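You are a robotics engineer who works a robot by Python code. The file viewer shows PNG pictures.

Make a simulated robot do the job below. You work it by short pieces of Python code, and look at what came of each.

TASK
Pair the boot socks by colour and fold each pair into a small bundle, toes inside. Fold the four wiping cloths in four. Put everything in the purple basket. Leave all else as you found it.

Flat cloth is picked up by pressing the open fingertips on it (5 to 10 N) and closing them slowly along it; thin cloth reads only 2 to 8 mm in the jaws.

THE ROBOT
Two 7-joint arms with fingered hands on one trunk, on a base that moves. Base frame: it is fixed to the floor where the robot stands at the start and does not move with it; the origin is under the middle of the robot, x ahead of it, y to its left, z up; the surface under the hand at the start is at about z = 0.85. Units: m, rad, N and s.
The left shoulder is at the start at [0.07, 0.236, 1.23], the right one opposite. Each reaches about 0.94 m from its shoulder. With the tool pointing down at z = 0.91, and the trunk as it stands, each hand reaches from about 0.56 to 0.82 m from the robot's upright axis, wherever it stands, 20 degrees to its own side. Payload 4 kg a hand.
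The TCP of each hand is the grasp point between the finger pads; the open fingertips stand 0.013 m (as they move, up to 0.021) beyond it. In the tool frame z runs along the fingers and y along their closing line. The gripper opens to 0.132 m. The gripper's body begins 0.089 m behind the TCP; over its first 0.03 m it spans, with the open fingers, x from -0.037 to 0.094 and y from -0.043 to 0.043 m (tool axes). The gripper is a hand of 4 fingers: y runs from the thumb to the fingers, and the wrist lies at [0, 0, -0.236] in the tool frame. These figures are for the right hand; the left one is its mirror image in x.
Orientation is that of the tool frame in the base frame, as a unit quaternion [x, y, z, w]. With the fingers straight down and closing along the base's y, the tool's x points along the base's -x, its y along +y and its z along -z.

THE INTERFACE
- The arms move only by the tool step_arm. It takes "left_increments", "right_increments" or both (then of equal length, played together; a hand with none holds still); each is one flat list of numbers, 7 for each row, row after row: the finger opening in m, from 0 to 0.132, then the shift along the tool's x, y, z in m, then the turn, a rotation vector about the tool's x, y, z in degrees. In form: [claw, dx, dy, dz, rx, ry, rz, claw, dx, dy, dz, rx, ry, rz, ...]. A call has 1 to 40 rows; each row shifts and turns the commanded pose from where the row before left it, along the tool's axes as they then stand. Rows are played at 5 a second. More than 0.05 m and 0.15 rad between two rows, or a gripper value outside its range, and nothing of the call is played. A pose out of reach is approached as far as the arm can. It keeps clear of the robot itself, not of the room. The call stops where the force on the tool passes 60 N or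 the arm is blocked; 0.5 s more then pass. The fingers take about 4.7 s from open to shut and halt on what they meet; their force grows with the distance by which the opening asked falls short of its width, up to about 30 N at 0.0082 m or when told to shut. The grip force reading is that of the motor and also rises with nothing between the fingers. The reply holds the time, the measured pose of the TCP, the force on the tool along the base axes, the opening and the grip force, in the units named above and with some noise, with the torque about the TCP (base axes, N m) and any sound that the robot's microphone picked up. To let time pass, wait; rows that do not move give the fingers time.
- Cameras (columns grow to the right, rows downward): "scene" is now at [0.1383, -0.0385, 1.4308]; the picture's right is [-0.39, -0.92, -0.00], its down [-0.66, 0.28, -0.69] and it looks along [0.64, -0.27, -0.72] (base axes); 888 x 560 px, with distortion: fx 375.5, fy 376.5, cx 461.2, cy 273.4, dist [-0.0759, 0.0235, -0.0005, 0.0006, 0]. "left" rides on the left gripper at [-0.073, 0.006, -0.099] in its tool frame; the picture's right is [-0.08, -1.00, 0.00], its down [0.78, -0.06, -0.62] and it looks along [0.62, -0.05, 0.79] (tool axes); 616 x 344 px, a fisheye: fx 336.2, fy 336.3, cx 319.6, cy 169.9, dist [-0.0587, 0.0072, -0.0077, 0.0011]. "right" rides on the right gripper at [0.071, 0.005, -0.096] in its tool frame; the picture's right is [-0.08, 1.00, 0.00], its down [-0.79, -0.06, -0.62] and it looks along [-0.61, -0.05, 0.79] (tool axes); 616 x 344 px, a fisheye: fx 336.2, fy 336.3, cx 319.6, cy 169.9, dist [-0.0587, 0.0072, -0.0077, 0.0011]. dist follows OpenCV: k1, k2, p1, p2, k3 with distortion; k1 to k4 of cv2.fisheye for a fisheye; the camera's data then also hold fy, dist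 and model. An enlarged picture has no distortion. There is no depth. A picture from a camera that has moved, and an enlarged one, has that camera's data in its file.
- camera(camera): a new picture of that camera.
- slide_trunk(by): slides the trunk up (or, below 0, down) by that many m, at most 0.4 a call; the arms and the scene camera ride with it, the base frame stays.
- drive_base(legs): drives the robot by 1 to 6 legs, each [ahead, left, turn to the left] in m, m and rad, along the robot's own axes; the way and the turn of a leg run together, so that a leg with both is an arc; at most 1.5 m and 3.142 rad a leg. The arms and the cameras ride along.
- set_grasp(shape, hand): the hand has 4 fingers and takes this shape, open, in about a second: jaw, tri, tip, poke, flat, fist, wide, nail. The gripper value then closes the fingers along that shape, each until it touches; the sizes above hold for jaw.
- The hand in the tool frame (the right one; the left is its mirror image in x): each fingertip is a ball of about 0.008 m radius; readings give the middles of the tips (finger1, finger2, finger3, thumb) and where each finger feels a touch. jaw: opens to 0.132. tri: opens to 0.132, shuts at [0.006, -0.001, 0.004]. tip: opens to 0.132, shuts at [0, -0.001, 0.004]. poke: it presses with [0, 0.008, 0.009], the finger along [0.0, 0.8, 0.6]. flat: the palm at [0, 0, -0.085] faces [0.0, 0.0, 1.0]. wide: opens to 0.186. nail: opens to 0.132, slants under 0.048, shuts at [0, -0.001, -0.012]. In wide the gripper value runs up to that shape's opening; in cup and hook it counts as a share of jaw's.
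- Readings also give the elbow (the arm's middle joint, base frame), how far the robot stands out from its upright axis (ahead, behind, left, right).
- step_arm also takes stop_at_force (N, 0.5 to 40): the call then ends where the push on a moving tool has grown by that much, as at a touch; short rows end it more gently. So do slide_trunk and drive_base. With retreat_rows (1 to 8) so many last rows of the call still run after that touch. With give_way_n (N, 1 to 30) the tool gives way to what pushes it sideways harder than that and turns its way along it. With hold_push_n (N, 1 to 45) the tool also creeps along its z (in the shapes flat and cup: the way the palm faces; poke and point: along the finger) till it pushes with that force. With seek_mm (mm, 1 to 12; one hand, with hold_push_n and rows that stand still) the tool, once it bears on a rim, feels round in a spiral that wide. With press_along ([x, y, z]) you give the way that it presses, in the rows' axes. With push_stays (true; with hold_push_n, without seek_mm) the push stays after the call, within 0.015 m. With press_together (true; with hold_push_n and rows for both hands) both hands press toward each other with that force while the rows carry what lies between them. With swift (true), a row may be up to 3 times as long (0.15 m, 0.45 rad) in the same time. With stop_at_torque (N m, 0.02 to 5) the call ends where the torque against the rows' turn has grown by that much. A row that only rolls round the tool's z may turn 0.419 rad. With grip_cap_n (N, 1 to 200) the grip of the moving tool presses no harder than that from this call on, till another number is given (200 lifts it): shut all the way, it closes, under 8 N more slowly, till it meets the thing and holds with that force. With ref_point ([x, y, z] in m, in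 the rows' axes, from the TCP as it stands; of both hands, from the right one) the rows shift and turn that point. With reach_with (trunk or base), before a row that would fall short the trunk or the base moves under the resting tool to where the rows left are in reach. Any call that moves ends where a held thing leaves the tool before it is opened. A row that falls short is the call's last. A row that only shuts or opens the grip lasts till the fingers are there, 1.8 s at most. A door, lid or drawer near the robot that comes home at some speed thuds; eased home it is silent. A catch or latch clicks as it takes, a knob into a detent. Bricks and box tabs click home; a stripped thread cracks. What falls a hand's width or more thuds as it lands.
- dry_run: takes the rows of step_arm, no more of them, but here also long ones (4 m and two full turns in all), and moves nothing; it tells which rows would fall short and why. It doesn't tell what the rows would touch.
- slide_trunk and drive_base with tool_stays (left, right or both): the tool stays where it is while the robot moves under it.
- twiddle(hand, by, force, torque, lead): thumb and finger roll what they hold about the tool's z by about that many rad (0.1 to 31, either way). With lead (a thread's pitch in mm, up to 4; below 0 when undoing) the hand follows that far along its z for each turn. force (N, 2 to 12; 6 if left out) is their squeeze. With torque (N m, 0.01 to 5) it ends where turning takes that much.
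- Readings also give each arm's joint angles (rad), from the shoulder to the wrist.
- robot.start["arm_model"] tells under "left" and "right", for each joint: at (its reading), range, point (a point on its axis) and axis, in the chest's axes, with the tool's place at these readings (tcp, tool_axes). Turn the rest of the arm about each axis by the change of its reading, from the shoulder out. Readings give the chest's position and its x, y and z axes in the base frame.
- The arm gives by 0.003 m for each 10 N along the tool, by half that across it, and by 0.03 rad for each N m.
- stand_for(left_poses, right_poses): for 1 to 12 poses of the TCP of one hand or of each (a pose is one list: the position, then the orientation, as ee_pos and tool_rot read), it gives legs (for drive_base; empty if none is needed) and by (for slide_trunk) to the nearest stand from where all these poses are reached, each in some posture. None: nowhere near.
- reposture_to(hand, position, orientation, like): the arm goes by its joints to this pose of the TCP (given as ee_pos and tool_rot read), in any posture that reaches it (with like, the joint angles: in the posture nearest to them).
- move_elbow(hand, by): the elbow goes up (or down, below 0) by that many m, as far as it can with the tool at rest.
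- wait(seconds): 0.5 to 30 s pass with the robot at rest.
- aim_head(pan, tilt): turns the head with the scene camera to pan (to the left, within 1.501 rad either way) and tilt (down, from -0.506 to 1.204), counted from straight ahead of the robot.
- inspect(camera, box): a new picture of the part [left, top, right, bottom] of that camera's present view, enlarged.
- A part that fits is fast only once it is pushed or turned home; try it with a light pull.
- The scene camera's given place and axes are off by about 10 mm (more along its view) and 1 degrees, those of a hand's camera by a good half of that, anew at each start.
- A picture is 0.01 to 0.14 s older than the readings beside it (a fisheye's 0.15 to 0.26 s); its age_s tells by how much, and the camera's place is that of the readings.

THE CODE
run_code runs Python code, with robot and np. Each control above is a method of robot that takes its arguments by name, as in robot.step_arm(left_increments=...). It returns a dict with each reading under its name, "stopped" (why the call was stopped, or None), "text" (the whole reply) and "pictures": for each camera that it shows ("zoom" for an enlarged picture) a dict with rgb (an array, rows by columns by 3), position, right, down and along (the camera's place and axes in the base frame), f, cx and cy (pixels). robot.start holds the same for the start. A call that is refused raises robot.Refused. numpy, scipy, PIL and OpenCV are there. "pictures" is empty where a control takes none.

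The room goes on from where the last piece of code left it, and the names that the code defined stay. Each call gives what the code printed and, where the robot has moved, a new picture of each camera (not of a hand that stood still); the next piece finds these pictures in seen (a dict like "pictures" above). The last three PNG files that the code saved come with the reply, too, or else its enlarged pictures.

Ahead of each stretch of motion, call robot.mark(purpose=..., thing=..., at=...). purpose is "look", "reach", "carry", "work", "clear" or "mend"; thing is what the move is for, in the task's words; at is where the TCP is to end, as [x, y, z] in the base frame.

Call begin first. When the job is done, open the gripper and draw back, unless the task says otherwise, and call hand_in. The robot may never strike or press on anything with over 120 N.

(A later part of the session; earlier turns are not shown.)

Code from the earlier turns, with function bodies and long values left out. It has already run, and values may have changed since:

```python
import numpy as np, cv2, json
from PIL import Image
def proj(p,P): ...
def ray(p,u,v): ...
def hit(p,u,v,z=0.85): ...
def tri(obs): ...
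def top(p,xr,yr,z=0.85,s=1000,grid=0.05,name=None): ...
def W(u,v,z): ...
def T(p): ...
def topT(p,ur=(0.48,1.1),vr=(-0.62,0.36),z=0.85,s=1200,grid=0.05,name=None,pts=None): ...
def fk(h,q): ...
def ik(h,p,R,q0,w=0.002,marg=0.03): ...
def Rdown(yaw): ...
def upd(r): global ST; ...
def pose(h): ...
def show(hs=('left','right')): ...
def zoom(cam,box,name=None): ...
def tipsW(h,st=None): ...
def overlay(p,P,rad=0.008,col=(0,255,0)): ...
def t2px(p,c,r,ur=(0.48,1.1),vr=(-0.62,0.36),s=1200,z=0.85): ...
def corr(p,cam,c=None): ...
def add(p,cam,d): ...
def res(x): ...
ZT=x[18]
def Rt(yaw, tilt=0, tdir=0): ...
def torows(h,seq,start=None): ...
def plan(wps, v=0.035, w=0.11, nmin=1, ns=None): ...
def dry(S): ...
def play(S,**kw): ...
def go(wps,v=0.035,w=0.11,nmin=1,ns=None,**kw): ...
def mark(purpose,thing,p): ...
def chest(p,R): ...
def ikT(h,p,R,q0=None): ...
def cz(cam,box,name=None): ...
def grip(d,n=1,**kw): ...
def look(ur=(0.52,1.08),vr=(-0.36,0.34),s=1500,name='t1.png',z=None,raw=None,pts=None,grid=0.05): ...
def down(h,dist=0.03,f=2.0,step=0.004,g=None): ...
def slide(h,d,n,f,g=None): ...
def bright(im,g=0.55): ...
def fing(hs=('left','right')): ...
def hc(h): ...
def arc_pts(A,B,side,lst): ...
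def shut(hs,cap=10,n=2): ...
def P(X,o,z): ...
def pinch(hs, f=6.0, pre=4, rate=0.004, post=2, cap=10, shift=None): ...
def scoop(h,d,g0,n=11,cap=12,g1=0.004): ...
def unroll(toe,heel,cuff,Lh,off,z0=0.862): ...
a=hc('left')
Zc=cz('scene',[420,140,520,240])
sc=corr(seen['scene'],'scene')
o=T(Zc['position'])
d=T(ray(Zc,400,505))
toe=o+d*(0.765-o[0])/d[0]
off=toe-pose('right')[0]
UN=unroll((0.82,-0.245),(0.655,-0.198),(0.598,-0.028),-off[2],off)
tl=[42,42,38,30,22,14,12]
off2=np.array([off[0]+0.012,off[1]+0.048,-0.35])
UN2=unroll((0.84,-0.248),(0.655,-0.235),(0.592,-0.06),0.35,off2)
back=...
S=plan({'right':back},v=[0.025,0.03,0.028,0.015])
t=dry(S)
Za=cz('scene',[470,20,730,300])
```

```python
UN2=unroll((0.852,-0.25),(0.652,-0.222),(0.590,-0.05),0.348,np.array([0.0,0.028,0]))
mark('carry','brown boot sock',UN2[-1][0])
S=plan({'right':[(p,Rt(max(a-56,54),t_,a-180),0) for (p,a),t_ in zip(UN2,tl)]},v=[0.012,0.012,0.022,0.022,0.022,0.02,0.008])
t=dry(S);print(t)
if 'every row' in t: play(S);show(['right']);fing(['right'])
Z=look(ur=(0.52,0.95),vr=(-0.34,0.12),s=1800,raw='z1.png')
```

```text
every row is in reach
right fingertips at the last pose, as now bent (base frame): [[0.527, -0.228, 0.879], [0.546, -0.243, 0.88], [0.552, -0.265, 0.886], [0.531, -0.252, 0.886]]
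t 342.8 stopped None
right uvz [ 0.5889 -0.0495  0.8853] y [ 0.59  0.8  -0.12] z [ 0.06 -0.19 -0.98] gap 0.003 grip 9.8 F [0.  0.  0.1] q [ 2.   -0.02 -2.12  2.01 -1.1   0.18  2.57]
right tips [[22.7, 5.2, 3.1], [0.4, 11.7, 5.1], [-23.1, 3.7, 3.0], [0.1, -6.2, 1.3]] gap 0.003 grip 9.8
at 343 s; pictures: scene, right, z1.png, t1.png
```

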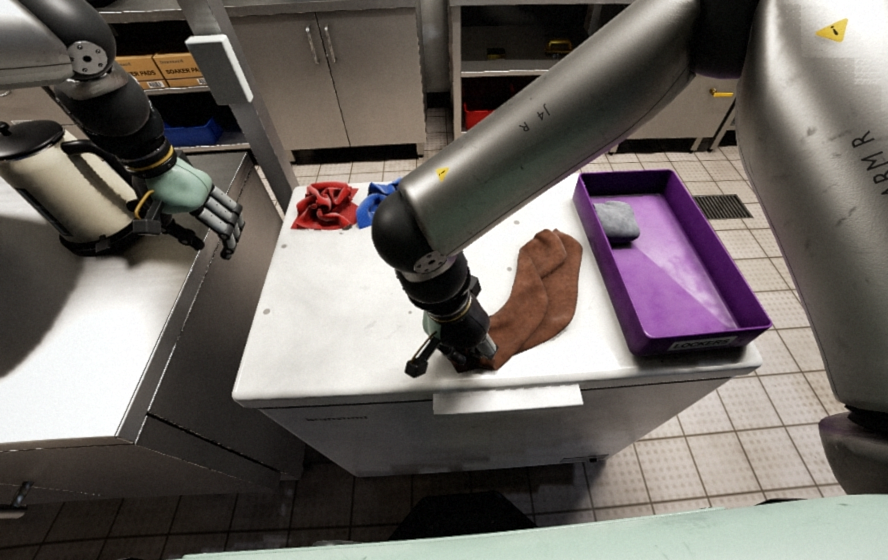

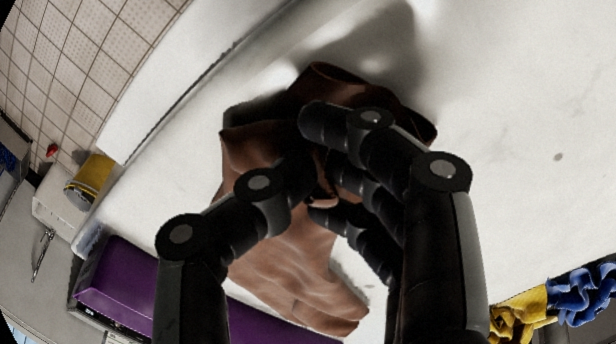

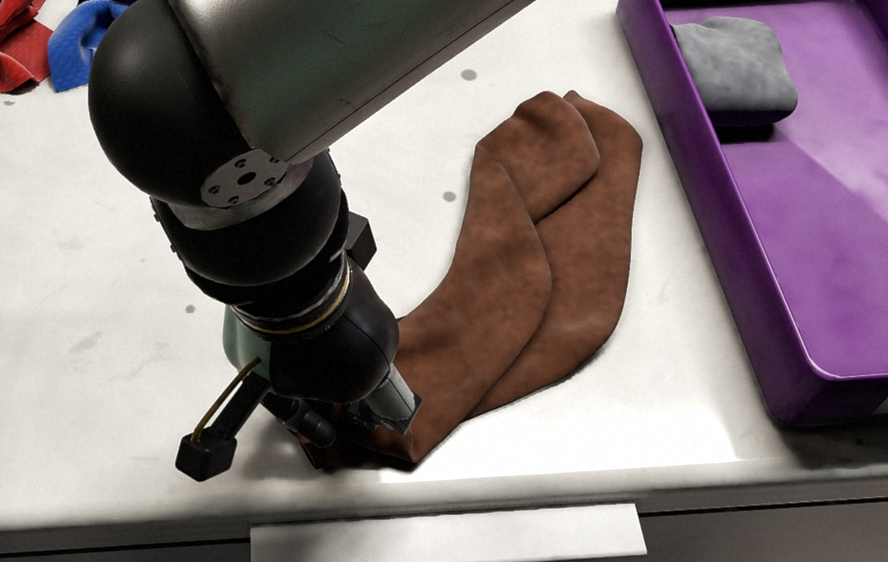

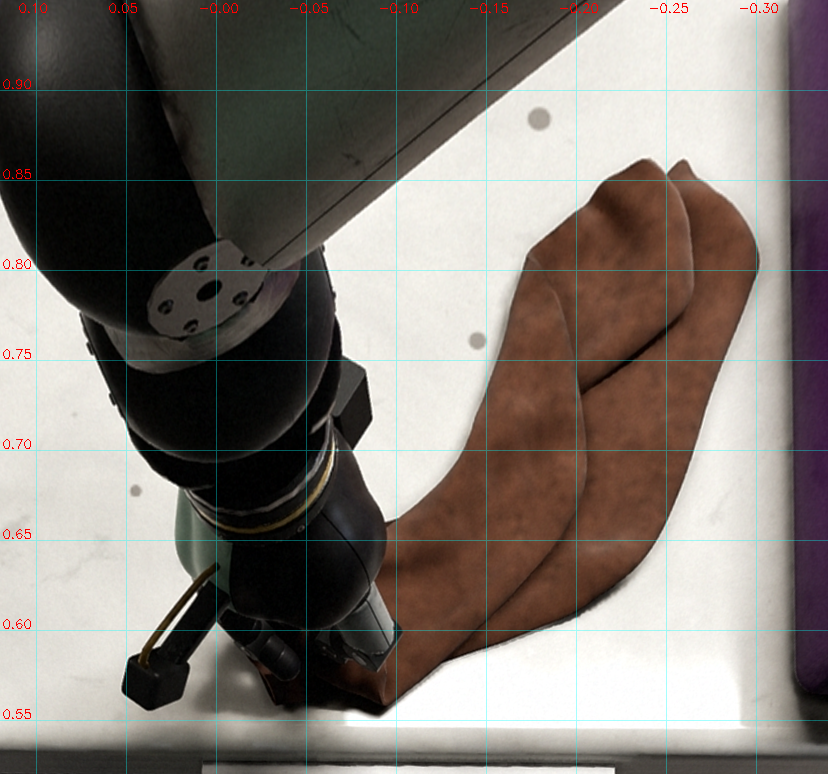

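```python
mark('mend','brown boot sock',(0.615,-0.078,0.885))
back=[((0.62,-0.11,0.96),Rt(54,22,-70),0),((0.67,-0.17,1.09),Rt(54,32,-66),0),((0.79,-0.235,1.22),Rt(54,40,-62),0),((0.85,-0.262,1.235),Rt(54,42,-62),0)]
S=plan({'right':back},v=[0.025,0.03,0.028,0.014])
t=dry(S);print(t)
if 'every row' in t: play(S);show(['right']);fing(['right'])
Za=cz('scene',[470,20,730,300]);Image.fromarray(bright(Za['rgb'],0.6)).save('z1.png')
Zc=cz('scene',[510,130,630,250]);Image.fromarray(bright(Zc['rgb'],0.6)).save('z2.png')
```

```text
every row is in reach
right fingertips at the last pose, as now bent (base frame): [[0.7, -0.523, 1.219], [0.718, -0.535, 1.23], [0.723, -0.551, 1.247], [0.703, -0.54, 1.238]]
t 347.6 stopped None
right uvz [ 0.8495 -0.2608  1.2363] y [ 0.64  0.72 -0.29] z [ 0.32 -0.59 -0.74] gap 0.003 grip 9.9 F [-0.1 -0.1 -0.1] q [ 2.49 -0.06 -2.55  1.28 -1.42  0.52  1.47]
right tips [[22.7, 5.2, 3.1], [0.4, 11.7, 5.1], [-23.1, 3.7, 3.0], [0.1, -6.2, 1.3]] gap 0.003 grip 9.9
at 349 s; pictures: scene, right, z1.png, z2.png
```

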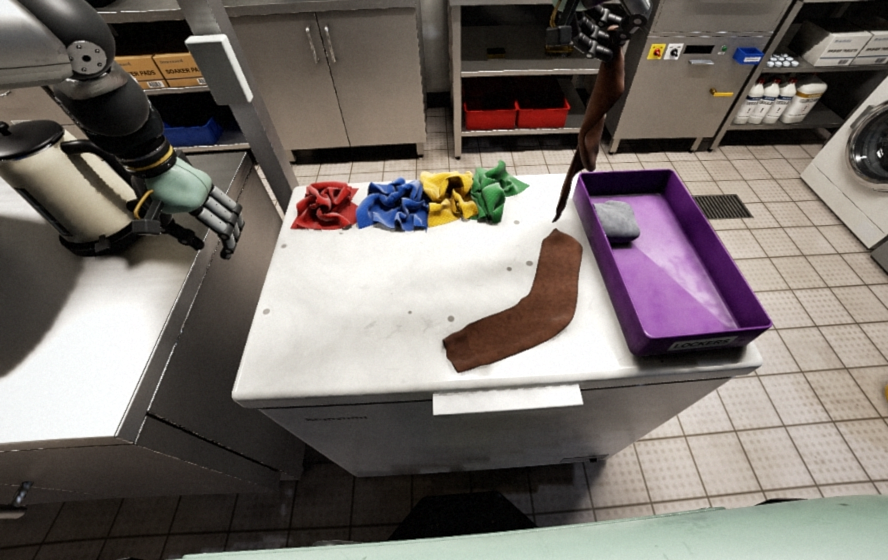

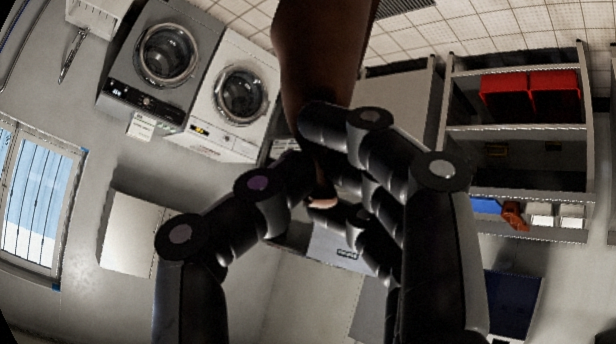

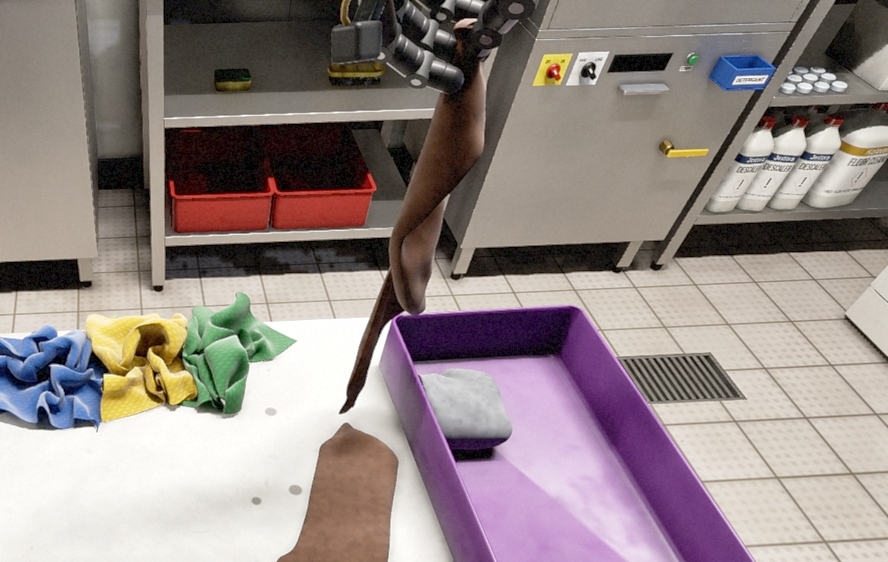

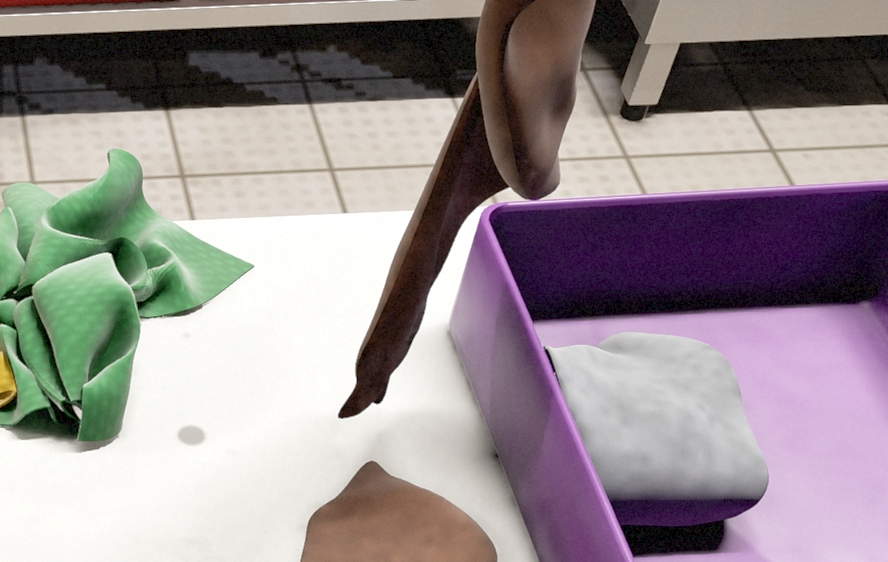

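```python
S=plan({'right':[((0.875,-0.262,1.232),Rt(22,38,-85),0)]},v=0.012,w=0.09)
t=dry(S);print(t)
if 'every row' in t: play(S);show(['right'])
Zc=cz('scene',[490,100,650,260]);Image.fromarray(bright(Zc['rgb'],0.6)).save('z2.png')
```

```text
right hand would fall short: row 2, 3, 4, 5, 6, 7 (row 2: joint 3, 5 at its end (1 is at the shoulder); short by 0.005 m and 0.087 rad; another posture of the arm reaches the last pose; with reach_with the robot looks for a place from which the rows are in reach)
right fingertips at the last pose, as now bent (base frame): [[0.734, -0.53, 1.216], [0.742, -0.55, 1.226], [0.736, -0.567, 1.243], [0.725, -0.547, 1.233]]
at 351 s; pictures: scene, z2.png
```

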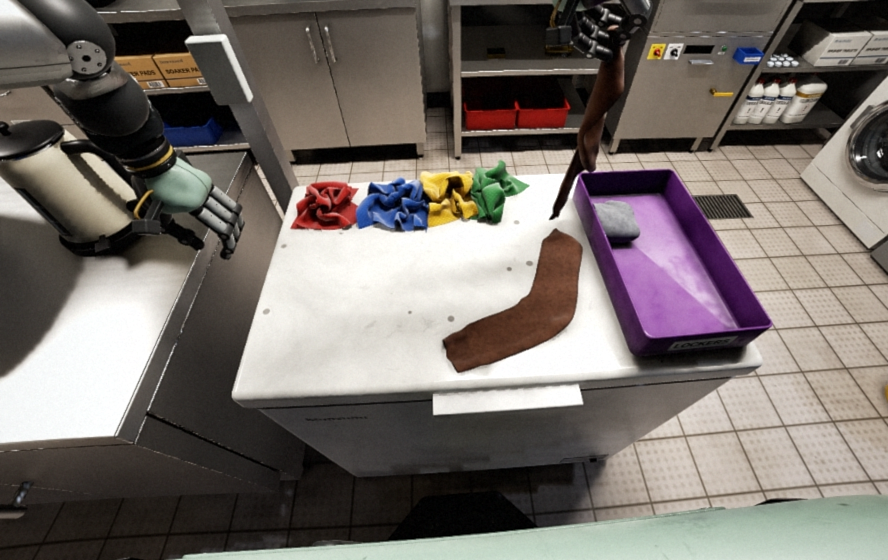

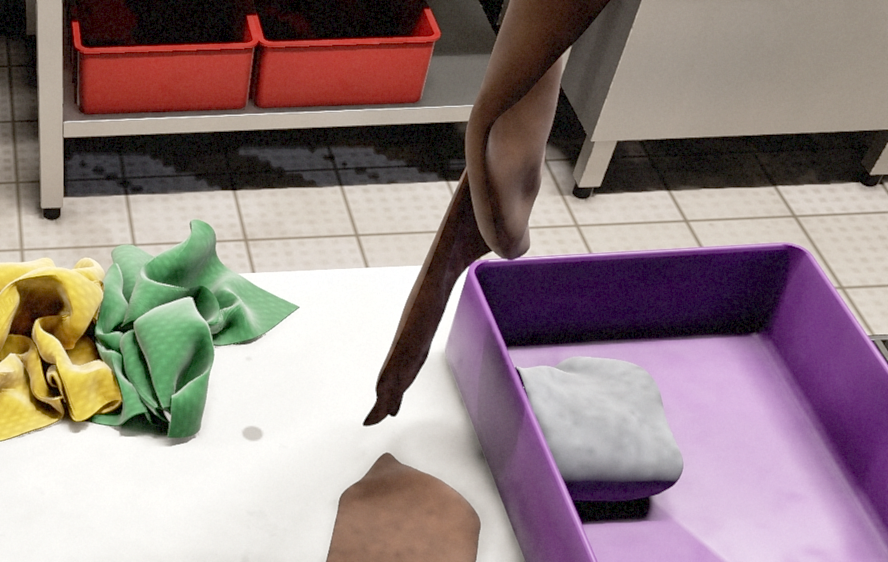

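```python
S=plan({'right':[((0.868,-0.25,1.222),Rt(52,38,-58),0),((0.835,-0.278,1.19),None,0),((0.74,-0.278,1.115),Rt(54,34,-58),0),((0.665,-0.245,1.05),Rt(58,28,-60),0)]},v=[0.01,0.011,0.018,0.018])
t=dry(S);print(t)
if 'every row' in t: play(S);show(['right'])
Z=look(ur=(0.52,0.95),vr=(-0.34,0.12),s=1800,raw='z1.png')
```

```text
every row is in reach
right fingertips at the last pose, as now bent (base frame): [[0.532, -0.441, 1.036], [0.551, -0.454, 1.043], [0.558, -0.473, 1.056], [0.536, -0.462, 1.05]]
t 356.2 stopped None
right uvz [ 0.6651 -0.2447  1.0496] y [ 0.56  0.8  -0.22] z [ 0.24 -0.41 -0.88] gap 0.003 grip 10.2 F [-0.2 -0.2  0.1] q [ 2.47  0.3  -2.3   2.19 -1.26  0.28  2.16]
at 356 s; pictures: scene, right, z1.png, t1.png
```

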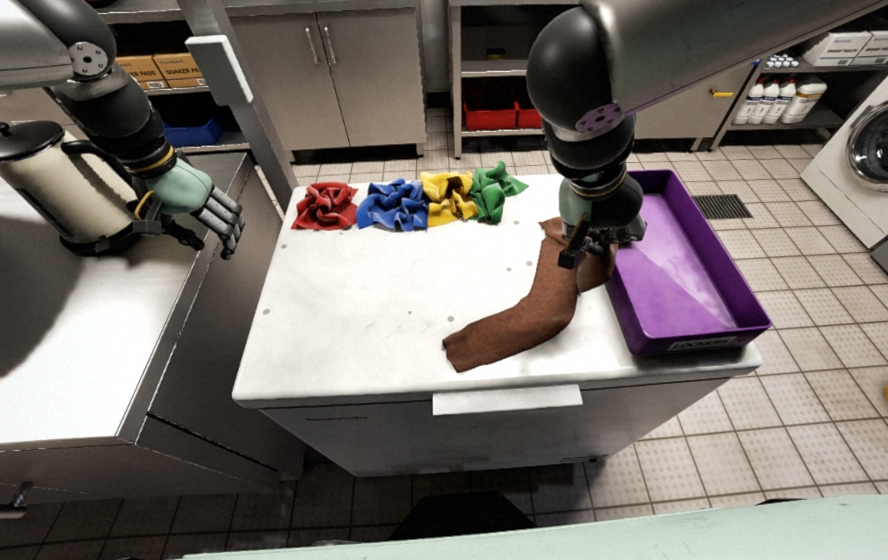

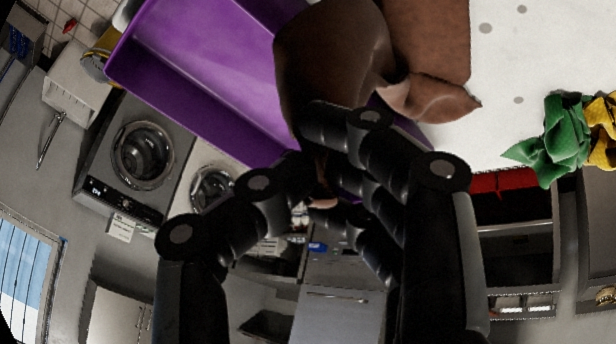

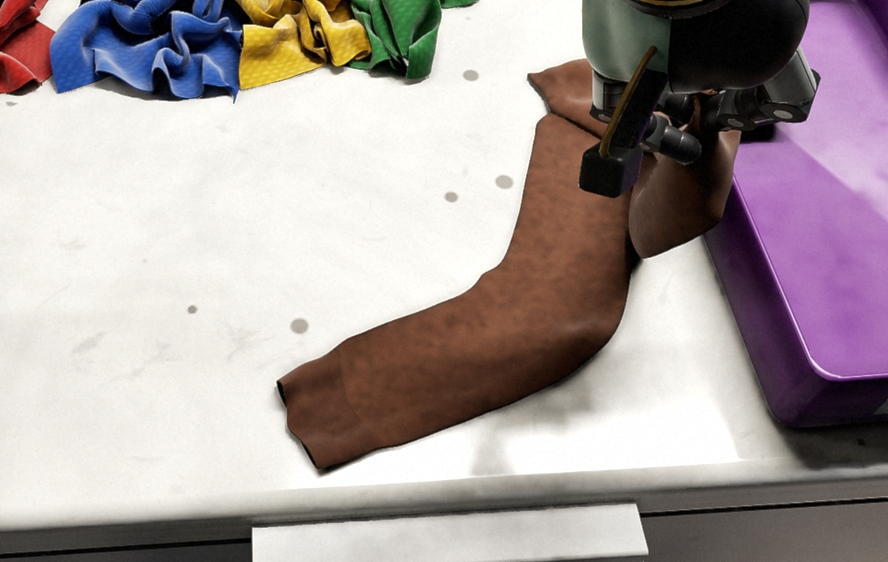

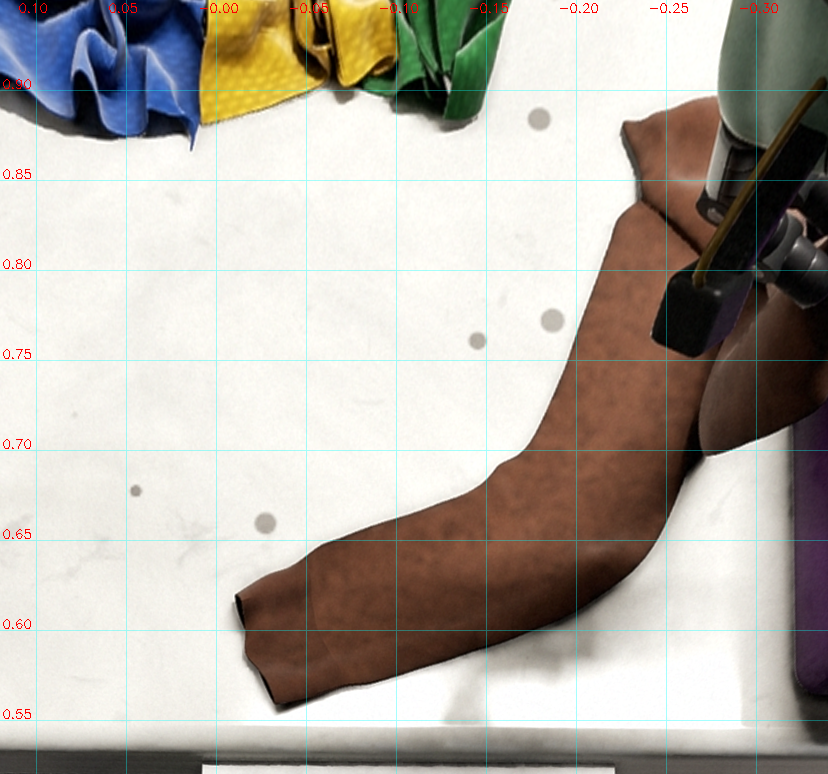

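```python
S=plan({'right':[((0.60,-0.215,1.04),Rt(58,22,-62),0),((0.585,-0.205,1.0),Rt(58,18,-64),0),((0.605,-0.14,0.95),Rt(56,15,-68),0),((0.61,-0.08,0.90),Rt(54,12,-70),0),((0.608,-0.068,0.885),None,0)]},v=[0.014,0.012,0.016,0.016,0.008])
t=dry(S);print(t)
if 'every row' in t: play(S);show(['right'])
Z=look(ur=(0.52,0.95),vr=(-0.34,0.12),s=1800,raw='z1.png')
```

```text
every row is in reach
right fingertips at the last pose, as now bent (base frame): [[0.539, -0.252, 0.878], [0.558, -0.267, 0.879], [0.564, -0.29, 0.886], [0.543, -0.276, 0.885]]
t 361.2 stopped None
right uvz [ 0.6087 -0.0678  0.8853] y [ 0.59  0.8  -0.12] z [ 0.07 -0.2  -0.98] gap 0.003 grip 10.0 F [ 0.1 -0.2  0.2] q [ 2.04  0.   -2.19  2.   -1.05  0.19  2.51]
at 361 s; pictures: scene, right, z1.png, t1.png
```

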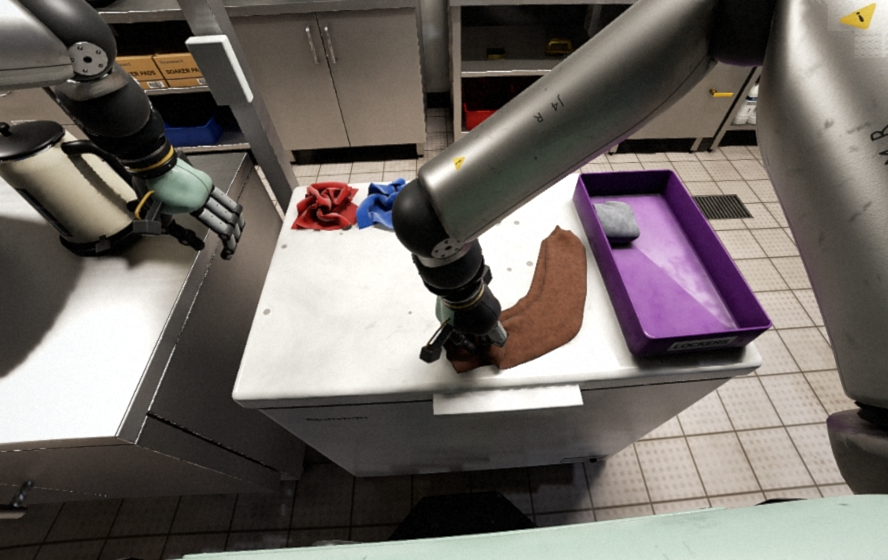

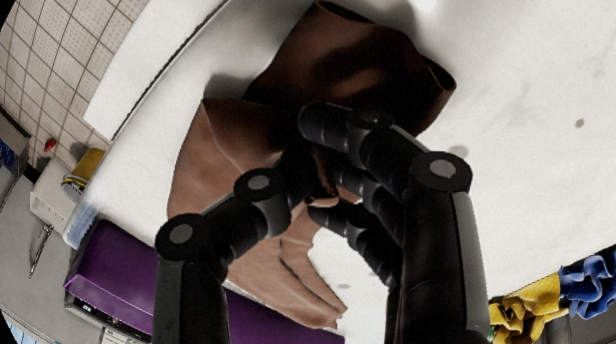

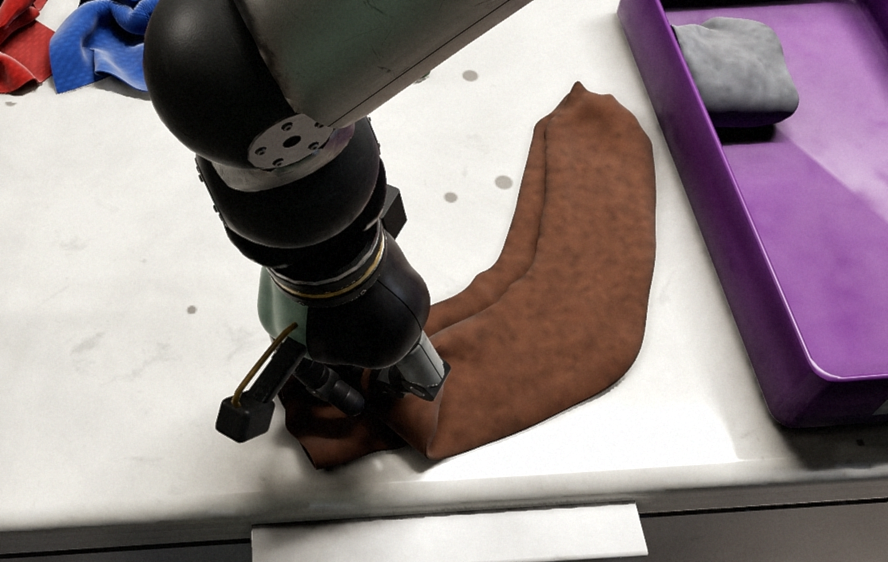

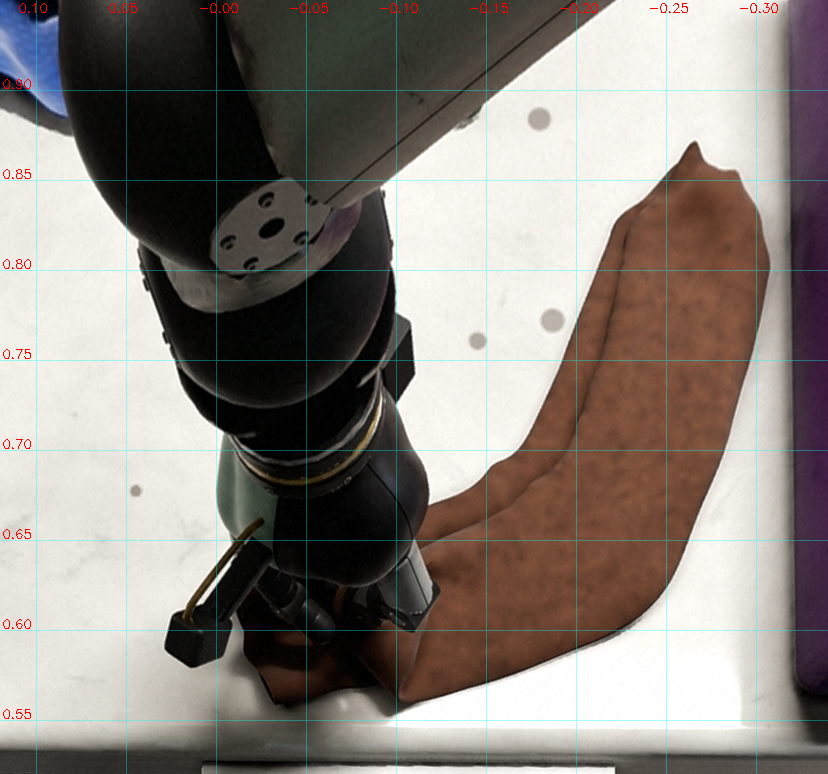

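```python
go({'right':[((0.619,-0.05,0.884),None,0)]},v=0.006)
mark('clear','brown boot sock',(0.83,-0.26,0.97))
grip({'right':0.028},1)
go({'right':[((0.617,-0.045,0.93),Rt(56,10,-70),0.028),((0.72,-0.17,0.975),Rt(100),0.034),((0.83,-0.27,0.975),Rt(165),0.034)]},v=[0.015,0.03,0.03],w=0.14);show(['right'])
Z=look(ur=(0.52,0.95),vr=(-0.34,0.12),s=1800,raw='z1.png')
```

```text
t 367.5 stopped None
right uvz [ 0.8287 -0.2717  0.9755] y [-0.96  0.27  0.  ] z [-0.  0. -1.] gap 0.0339 grip 0.0 F [-0.1  0.2  0.1] q [ 2.04  0.44 -2.29  1.31 -1.18  0.53 -0.48]
at 367 s; pictures: scene, right, z1.png, t1.png
```

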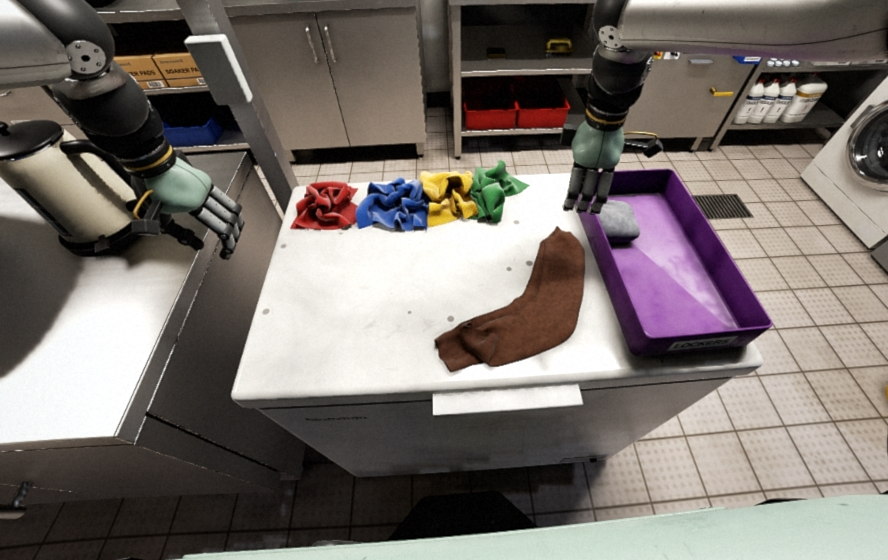

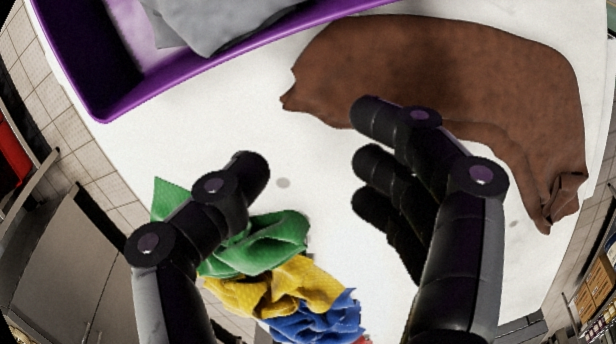

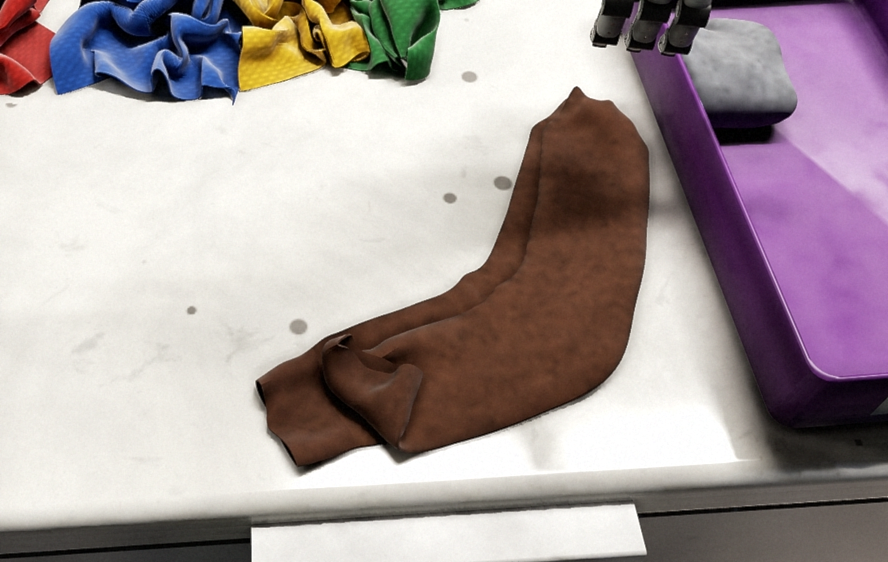

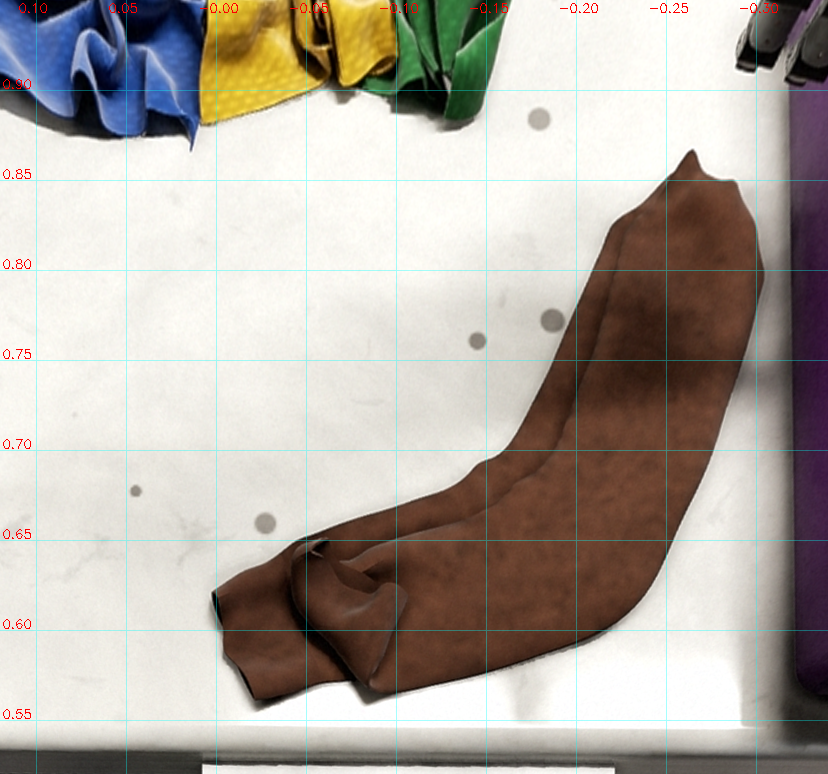

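```python
c=np.array([0.808,-0.255,0.873])
mark('reach','brown boot socks',c)
go({'right':[(c+[0.002,0,0.03],Rt(163,2,163),0.038),(c,None,0.038)]},v=[0.025,0.01])
r=pinch(['right'],7.0,shift={'right':1});show(['right']);fing(['right'])
mark('work','brown boot socks',(0.614,-0.079,0.89))
p,R=pose('right')
if not r['stopped']:
    go({'right':[(p+[-0.002,0.002,0.018],None,0),(p+[-0.018,0.018,0.058],Rt(158),0)]},v=[0.008,0.014]);fing(['right'])
Z=cz('scene',[470,180,640,350]);Image.fromarray(bright(Z['rgb'],0.7)).save('z1.png')
```

```text
t 373.1 stopped None
right uvz [ 0.7927 -0.25    0.868 ] y [-0.96  0.29  0.03] z [-0.03  0.01 -1.  ] gap 0.0114 grip 10.3 F [1.5 0.  7.6] q [ 1.82  0.5  -2.19  1.41 -1.12  0.32 -0.36]
right tips [[23.5, 9.7, 4.6], [-0.1, 12.2, 4.3], [-21.9, 9.2, 4.0], [-0.1, -10.3, 1.2]] gap 0.0114 grip 10.3
right tips [[22.6, 9.2, 3.4], [-0.3, 13.3, 5.1], [-23.3, 6.9, 2.6], [-0.2, -9.3, 0.4]] gap 0.0087 grip 10.4
at 375 s; pictures: scene, right, z1.png
```

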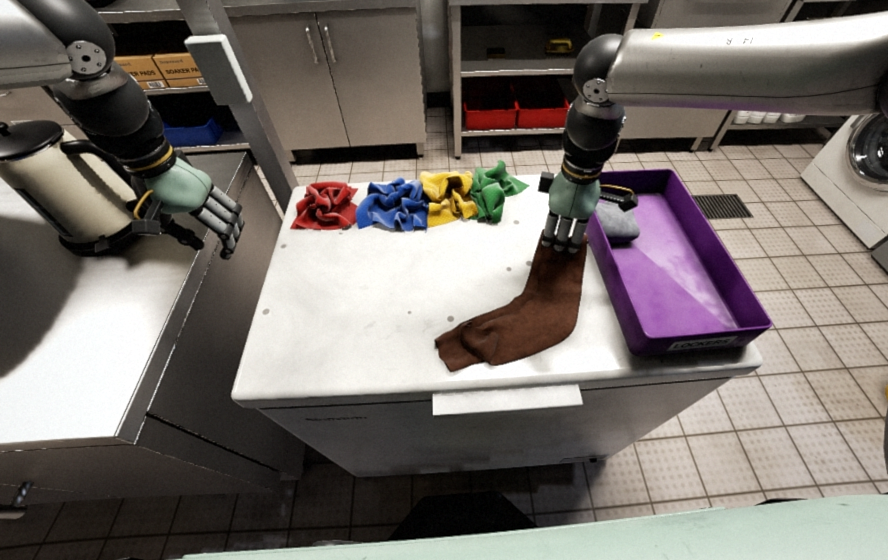

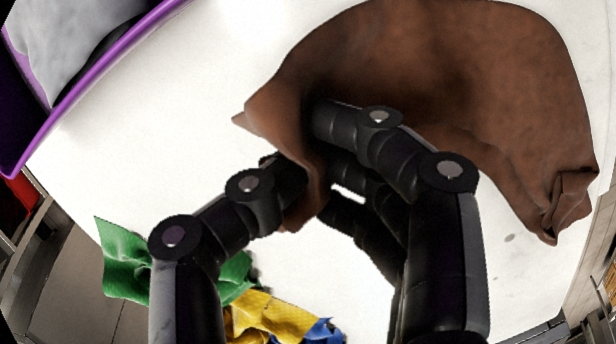

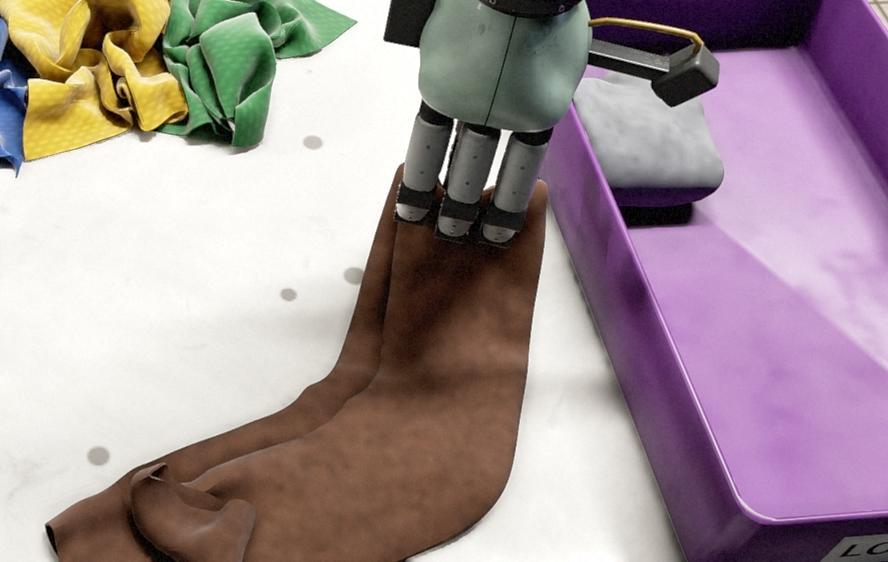

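```python
S=plan({'right':[((0.742,-0.205,0.96),Rt(148),0),((0.70,-0.165,0.972),Rt(135,4,-45),0),((0.65,-0.115,0.95),Rt(120,10,-60),0),((0.622,-0.085,0.912),Rt(110,16,-70),0),((0.617,-0.079,0.893),Rt(108,16,-72),0)]},v=[0.018,0.018,0.018,0.015,0.008])
t=dry(S);print(t);play(S);show(['right']);fing(['right'])
mark('clear','brown boot socks',(0.66,-0.26,0.98))
grip({'right':0.03},1)
go({'right':[((0.614,-0.072,0.94),Rt(108,12,-72),0.03),((0.68,-0.28,0.99),Rt(120),0.036)]},v=[0.015,0.03],w=0.14);show(['right'])
Z=look(ur=(0.52,0.76),vr=(-0.3,0.06),s=2600,raw='z1.png',z=0.865)
```

```text
every row is in reach
right fingertips at the last pose, as now bent (base frame): [[0.53, -0.277, 0.886], [0.553, -0.274, 0.884], [0.576, -0.281, 0.888], [0.553, -0.295, 0.894]]
t 378.8 stopped None
right uvz [ 0.6176 -0.078   0.8927] y [-0.29  0.92 -0.28] z [ 0.08 -0.26 -0.96] gap 0.0048 grip 10.1 F [ 0.4 -0.8  0. ] q [ 1.97  0.02 -2.11  1.95 -1.23  0.18  1.53]
right tips [[22.3, 6.9, 3.4], [-0.1, 13.2, 5.7], [-22.7, 4.8, 3.7], [-0.1, -9.3, 2.1]] gap 0.0048 grip 10.1
t 382.7 stopped None
right uvz [ 0.6795 -0.2821  0.9888] y [-0.5   0.87  0.01] z [-0.    0.01 -1.  ] gap 0.0354 grip 0.0 F [ 0.2 -0.5 -0.2] q [ 2.25  0.77 -2.26  1.99 -1.2   0.35  0.61]
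at 383 s; pictures: scene, right, z1.png, t1.png
```

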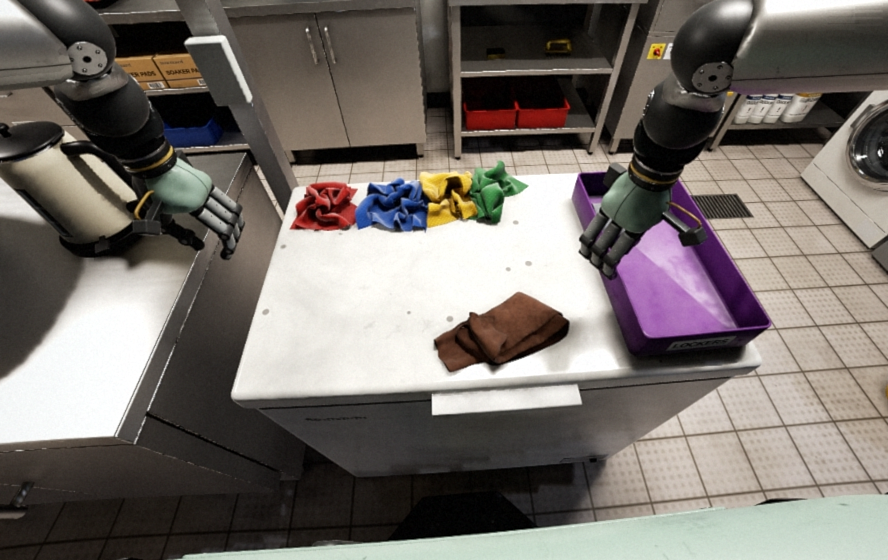

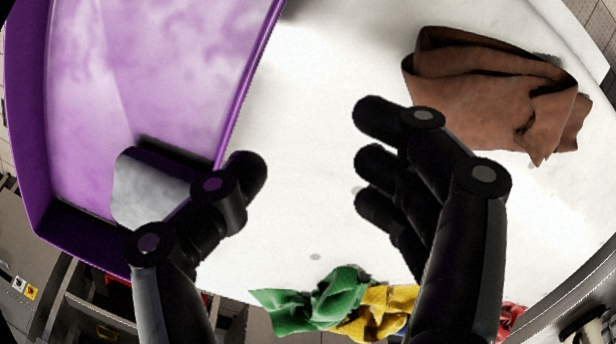

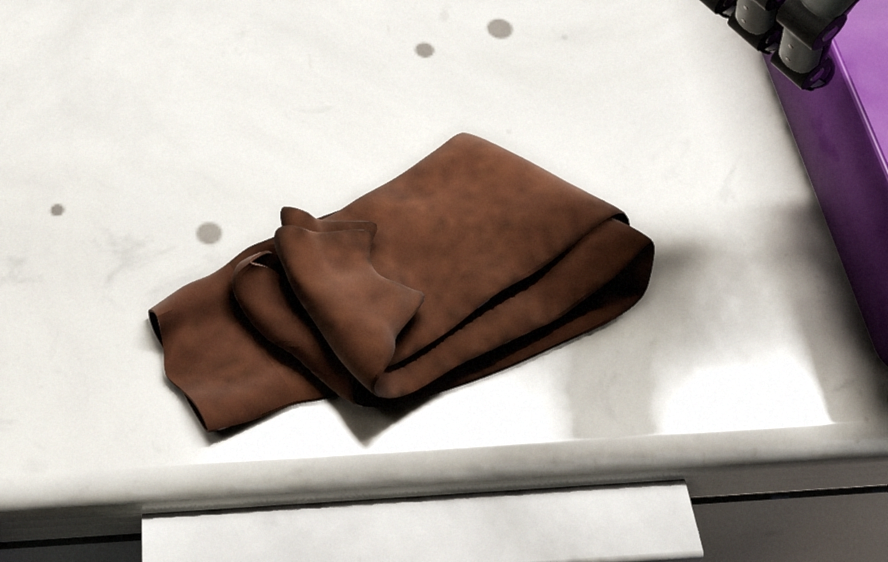

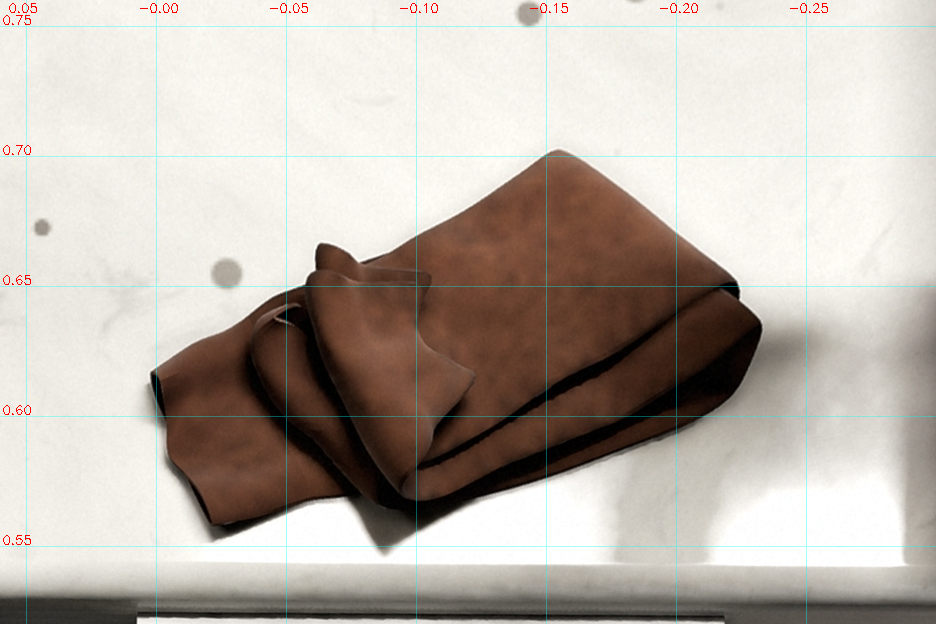

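```python
nn=np.array([-0.63,0.777,0]);mid=np.array([0.652,-0.193,0])
c=mid+0.013*nn
Rg=Rt(129,14,129)
mark('reach','brown boot socks',c+[0,0,0.874])
go({'right':[(c-0.008*nn+[0,0,0.92],Rg,0.038),(c+[0,0,0.878],Rg,0.038)]},v=[0.025,0.01])
a=hc('right');Image.fromarray(cv2.resize(bright(a['rgb'],0.7),None,fx=1.4,fy=1.4)).save('z1.png')
r=pinch(['right'],5.0,shift={'right':1},cap=12);show(['right']);fing(['right'])
p,R=pose('right');E=np.array([0.607,-0.052,0])
def lerp(a,b,f,z): return np.r_[(a*(1-f)+b*f)[:2],z]
mark('work','brown boot socks',E+[0,0,0.906])
if not r['stopped']:
    S=plan({'right':[(lerp(p,E,0.02,0.888),Rt(128,12,128),0),(lerp(p,E,0.16,0.922),Rt(122,4,122),0),(lerp(p,E,0.47,0.942),Rt(112,8,-72),0),(lerp(p,E,0.8,0.932),Rt(100,16,-72),0),(lerp(p,E,1,0.908),Rt(95,18,-72),0)]},v=[0.008,0.012,0.013,0.013,0.01])
    t=dry(S);print(t);play(S);show(['right']);fing(['right'])
Z=cz('scene',[410,270,590,400]);Image.fromarray(bright(Z['rgb'],0.7)).save('z2.png')
```

```text
t 388.8 stopped None
right uvz [ 0.6335 -0.1682  0.8701] y [-0.62  0.75  0.23] z [-0.15  0.18 -0.97] gap 0.0099 grip 12.2 F [ 0.3 -1.4  5.4] q [ 1.86  0.66 -2.14  1.97 -0.99  0.26  0.6 ]
right tips [[23.9, 8.8, 2.1], [0.2, 11.8, 5.2], [-23.1, 10.1, 4.0], [-0.1, -8.9, 1.0]] gap 0.0099 grip 12.2
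every row is in reach
right fingertips at the last pose, as now bent (base frame): [[0.532, -0.245, 0.899], [0.556, -0.247, 0.898], [0.577, -0.255, 0.901], [0.55, -0.266, 0.908]]
t 392.6 stopped None
right uvz [ 0.6074 -0.052   0.9058] y [-0.08  0.95 -0.3 ] z [ 0.09 -0.3  -0.95] gap 0.0036 grip 12.0 F [ 0.4 -0.4  0.1] q [ 2.   -0.08 -2.08  1.92 -1.26  0.25  1.8 ]
right tips [[23.0, 6.2, 2.8], [0.7, 13.5, 6.1], [-23.1, 6.1, 2.7], [-0.6, -7.0, 1.2]] gap 0.0036 grip 12.0
at 393 s; pictures: scene, right, z1.png, z2.png
```

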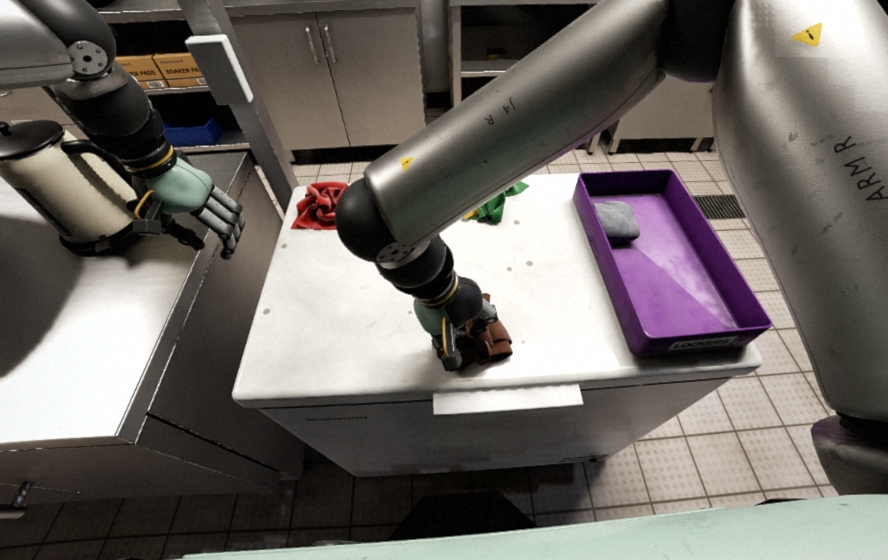

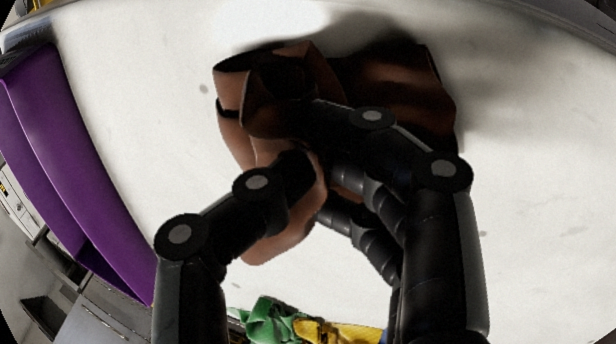

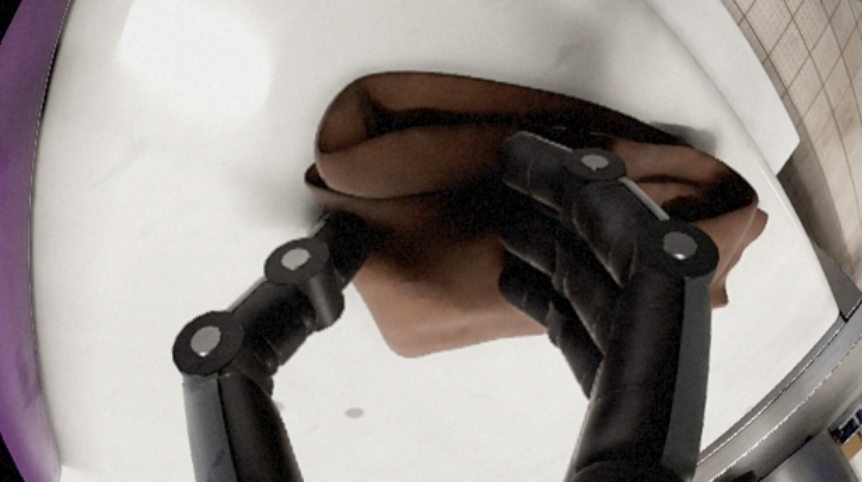

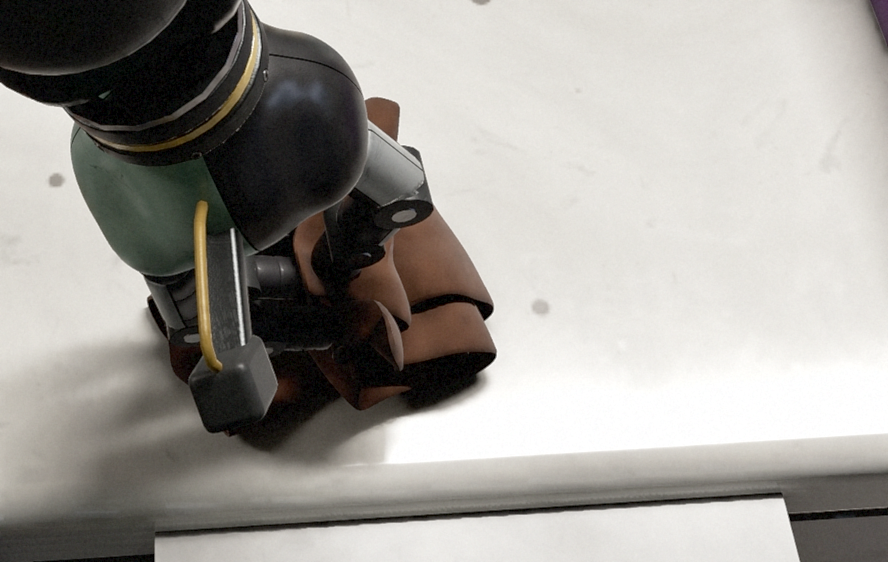

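```python
d=np.array([-0.25,0.968,0]);p,R=pose('right')
go({'right':[(p+0.012*d+[0,0,-0.003],Rt(98,10,-72),0)]},v=0.007)
go({'right':[(p+0.022*d+[0,0,0.0],Rt(98,6,-72),0.026)]},nmin=5)
mark('clear','brown boot socks',(0.66,-0.25,0.98))
go({'right':[(p+0.042*d+[0,0,0.018],Rt(100,2,-72),0.026),(p+0.042*d+[0.005,0,0.065],Rt(105),0.034),((0.66,-0.26,0.99),Rt(170),0.05)]},v=[0.01,0.02,0.035],w=0.14);show(['right'])
Z=look(ur=(0.52,0.74),vr=(-0.22,0.08),s=2800,raw='z1.png',z=0.875)
```

```text
t 402.8 stopped None
right uvz [ 0.6603 -0.26    0.99  ] y [-0.98  0.17  0.  ] z [-0. -0. -1.] gap 0.0492 grip 0.1 F [-0.2  0.2 -0.4] q [ 2.26  0.75 -2.24  2.07 -1.2   0.35 -0.17]
at 403 s; pictures: scene, right, z1.png, t1.png
```

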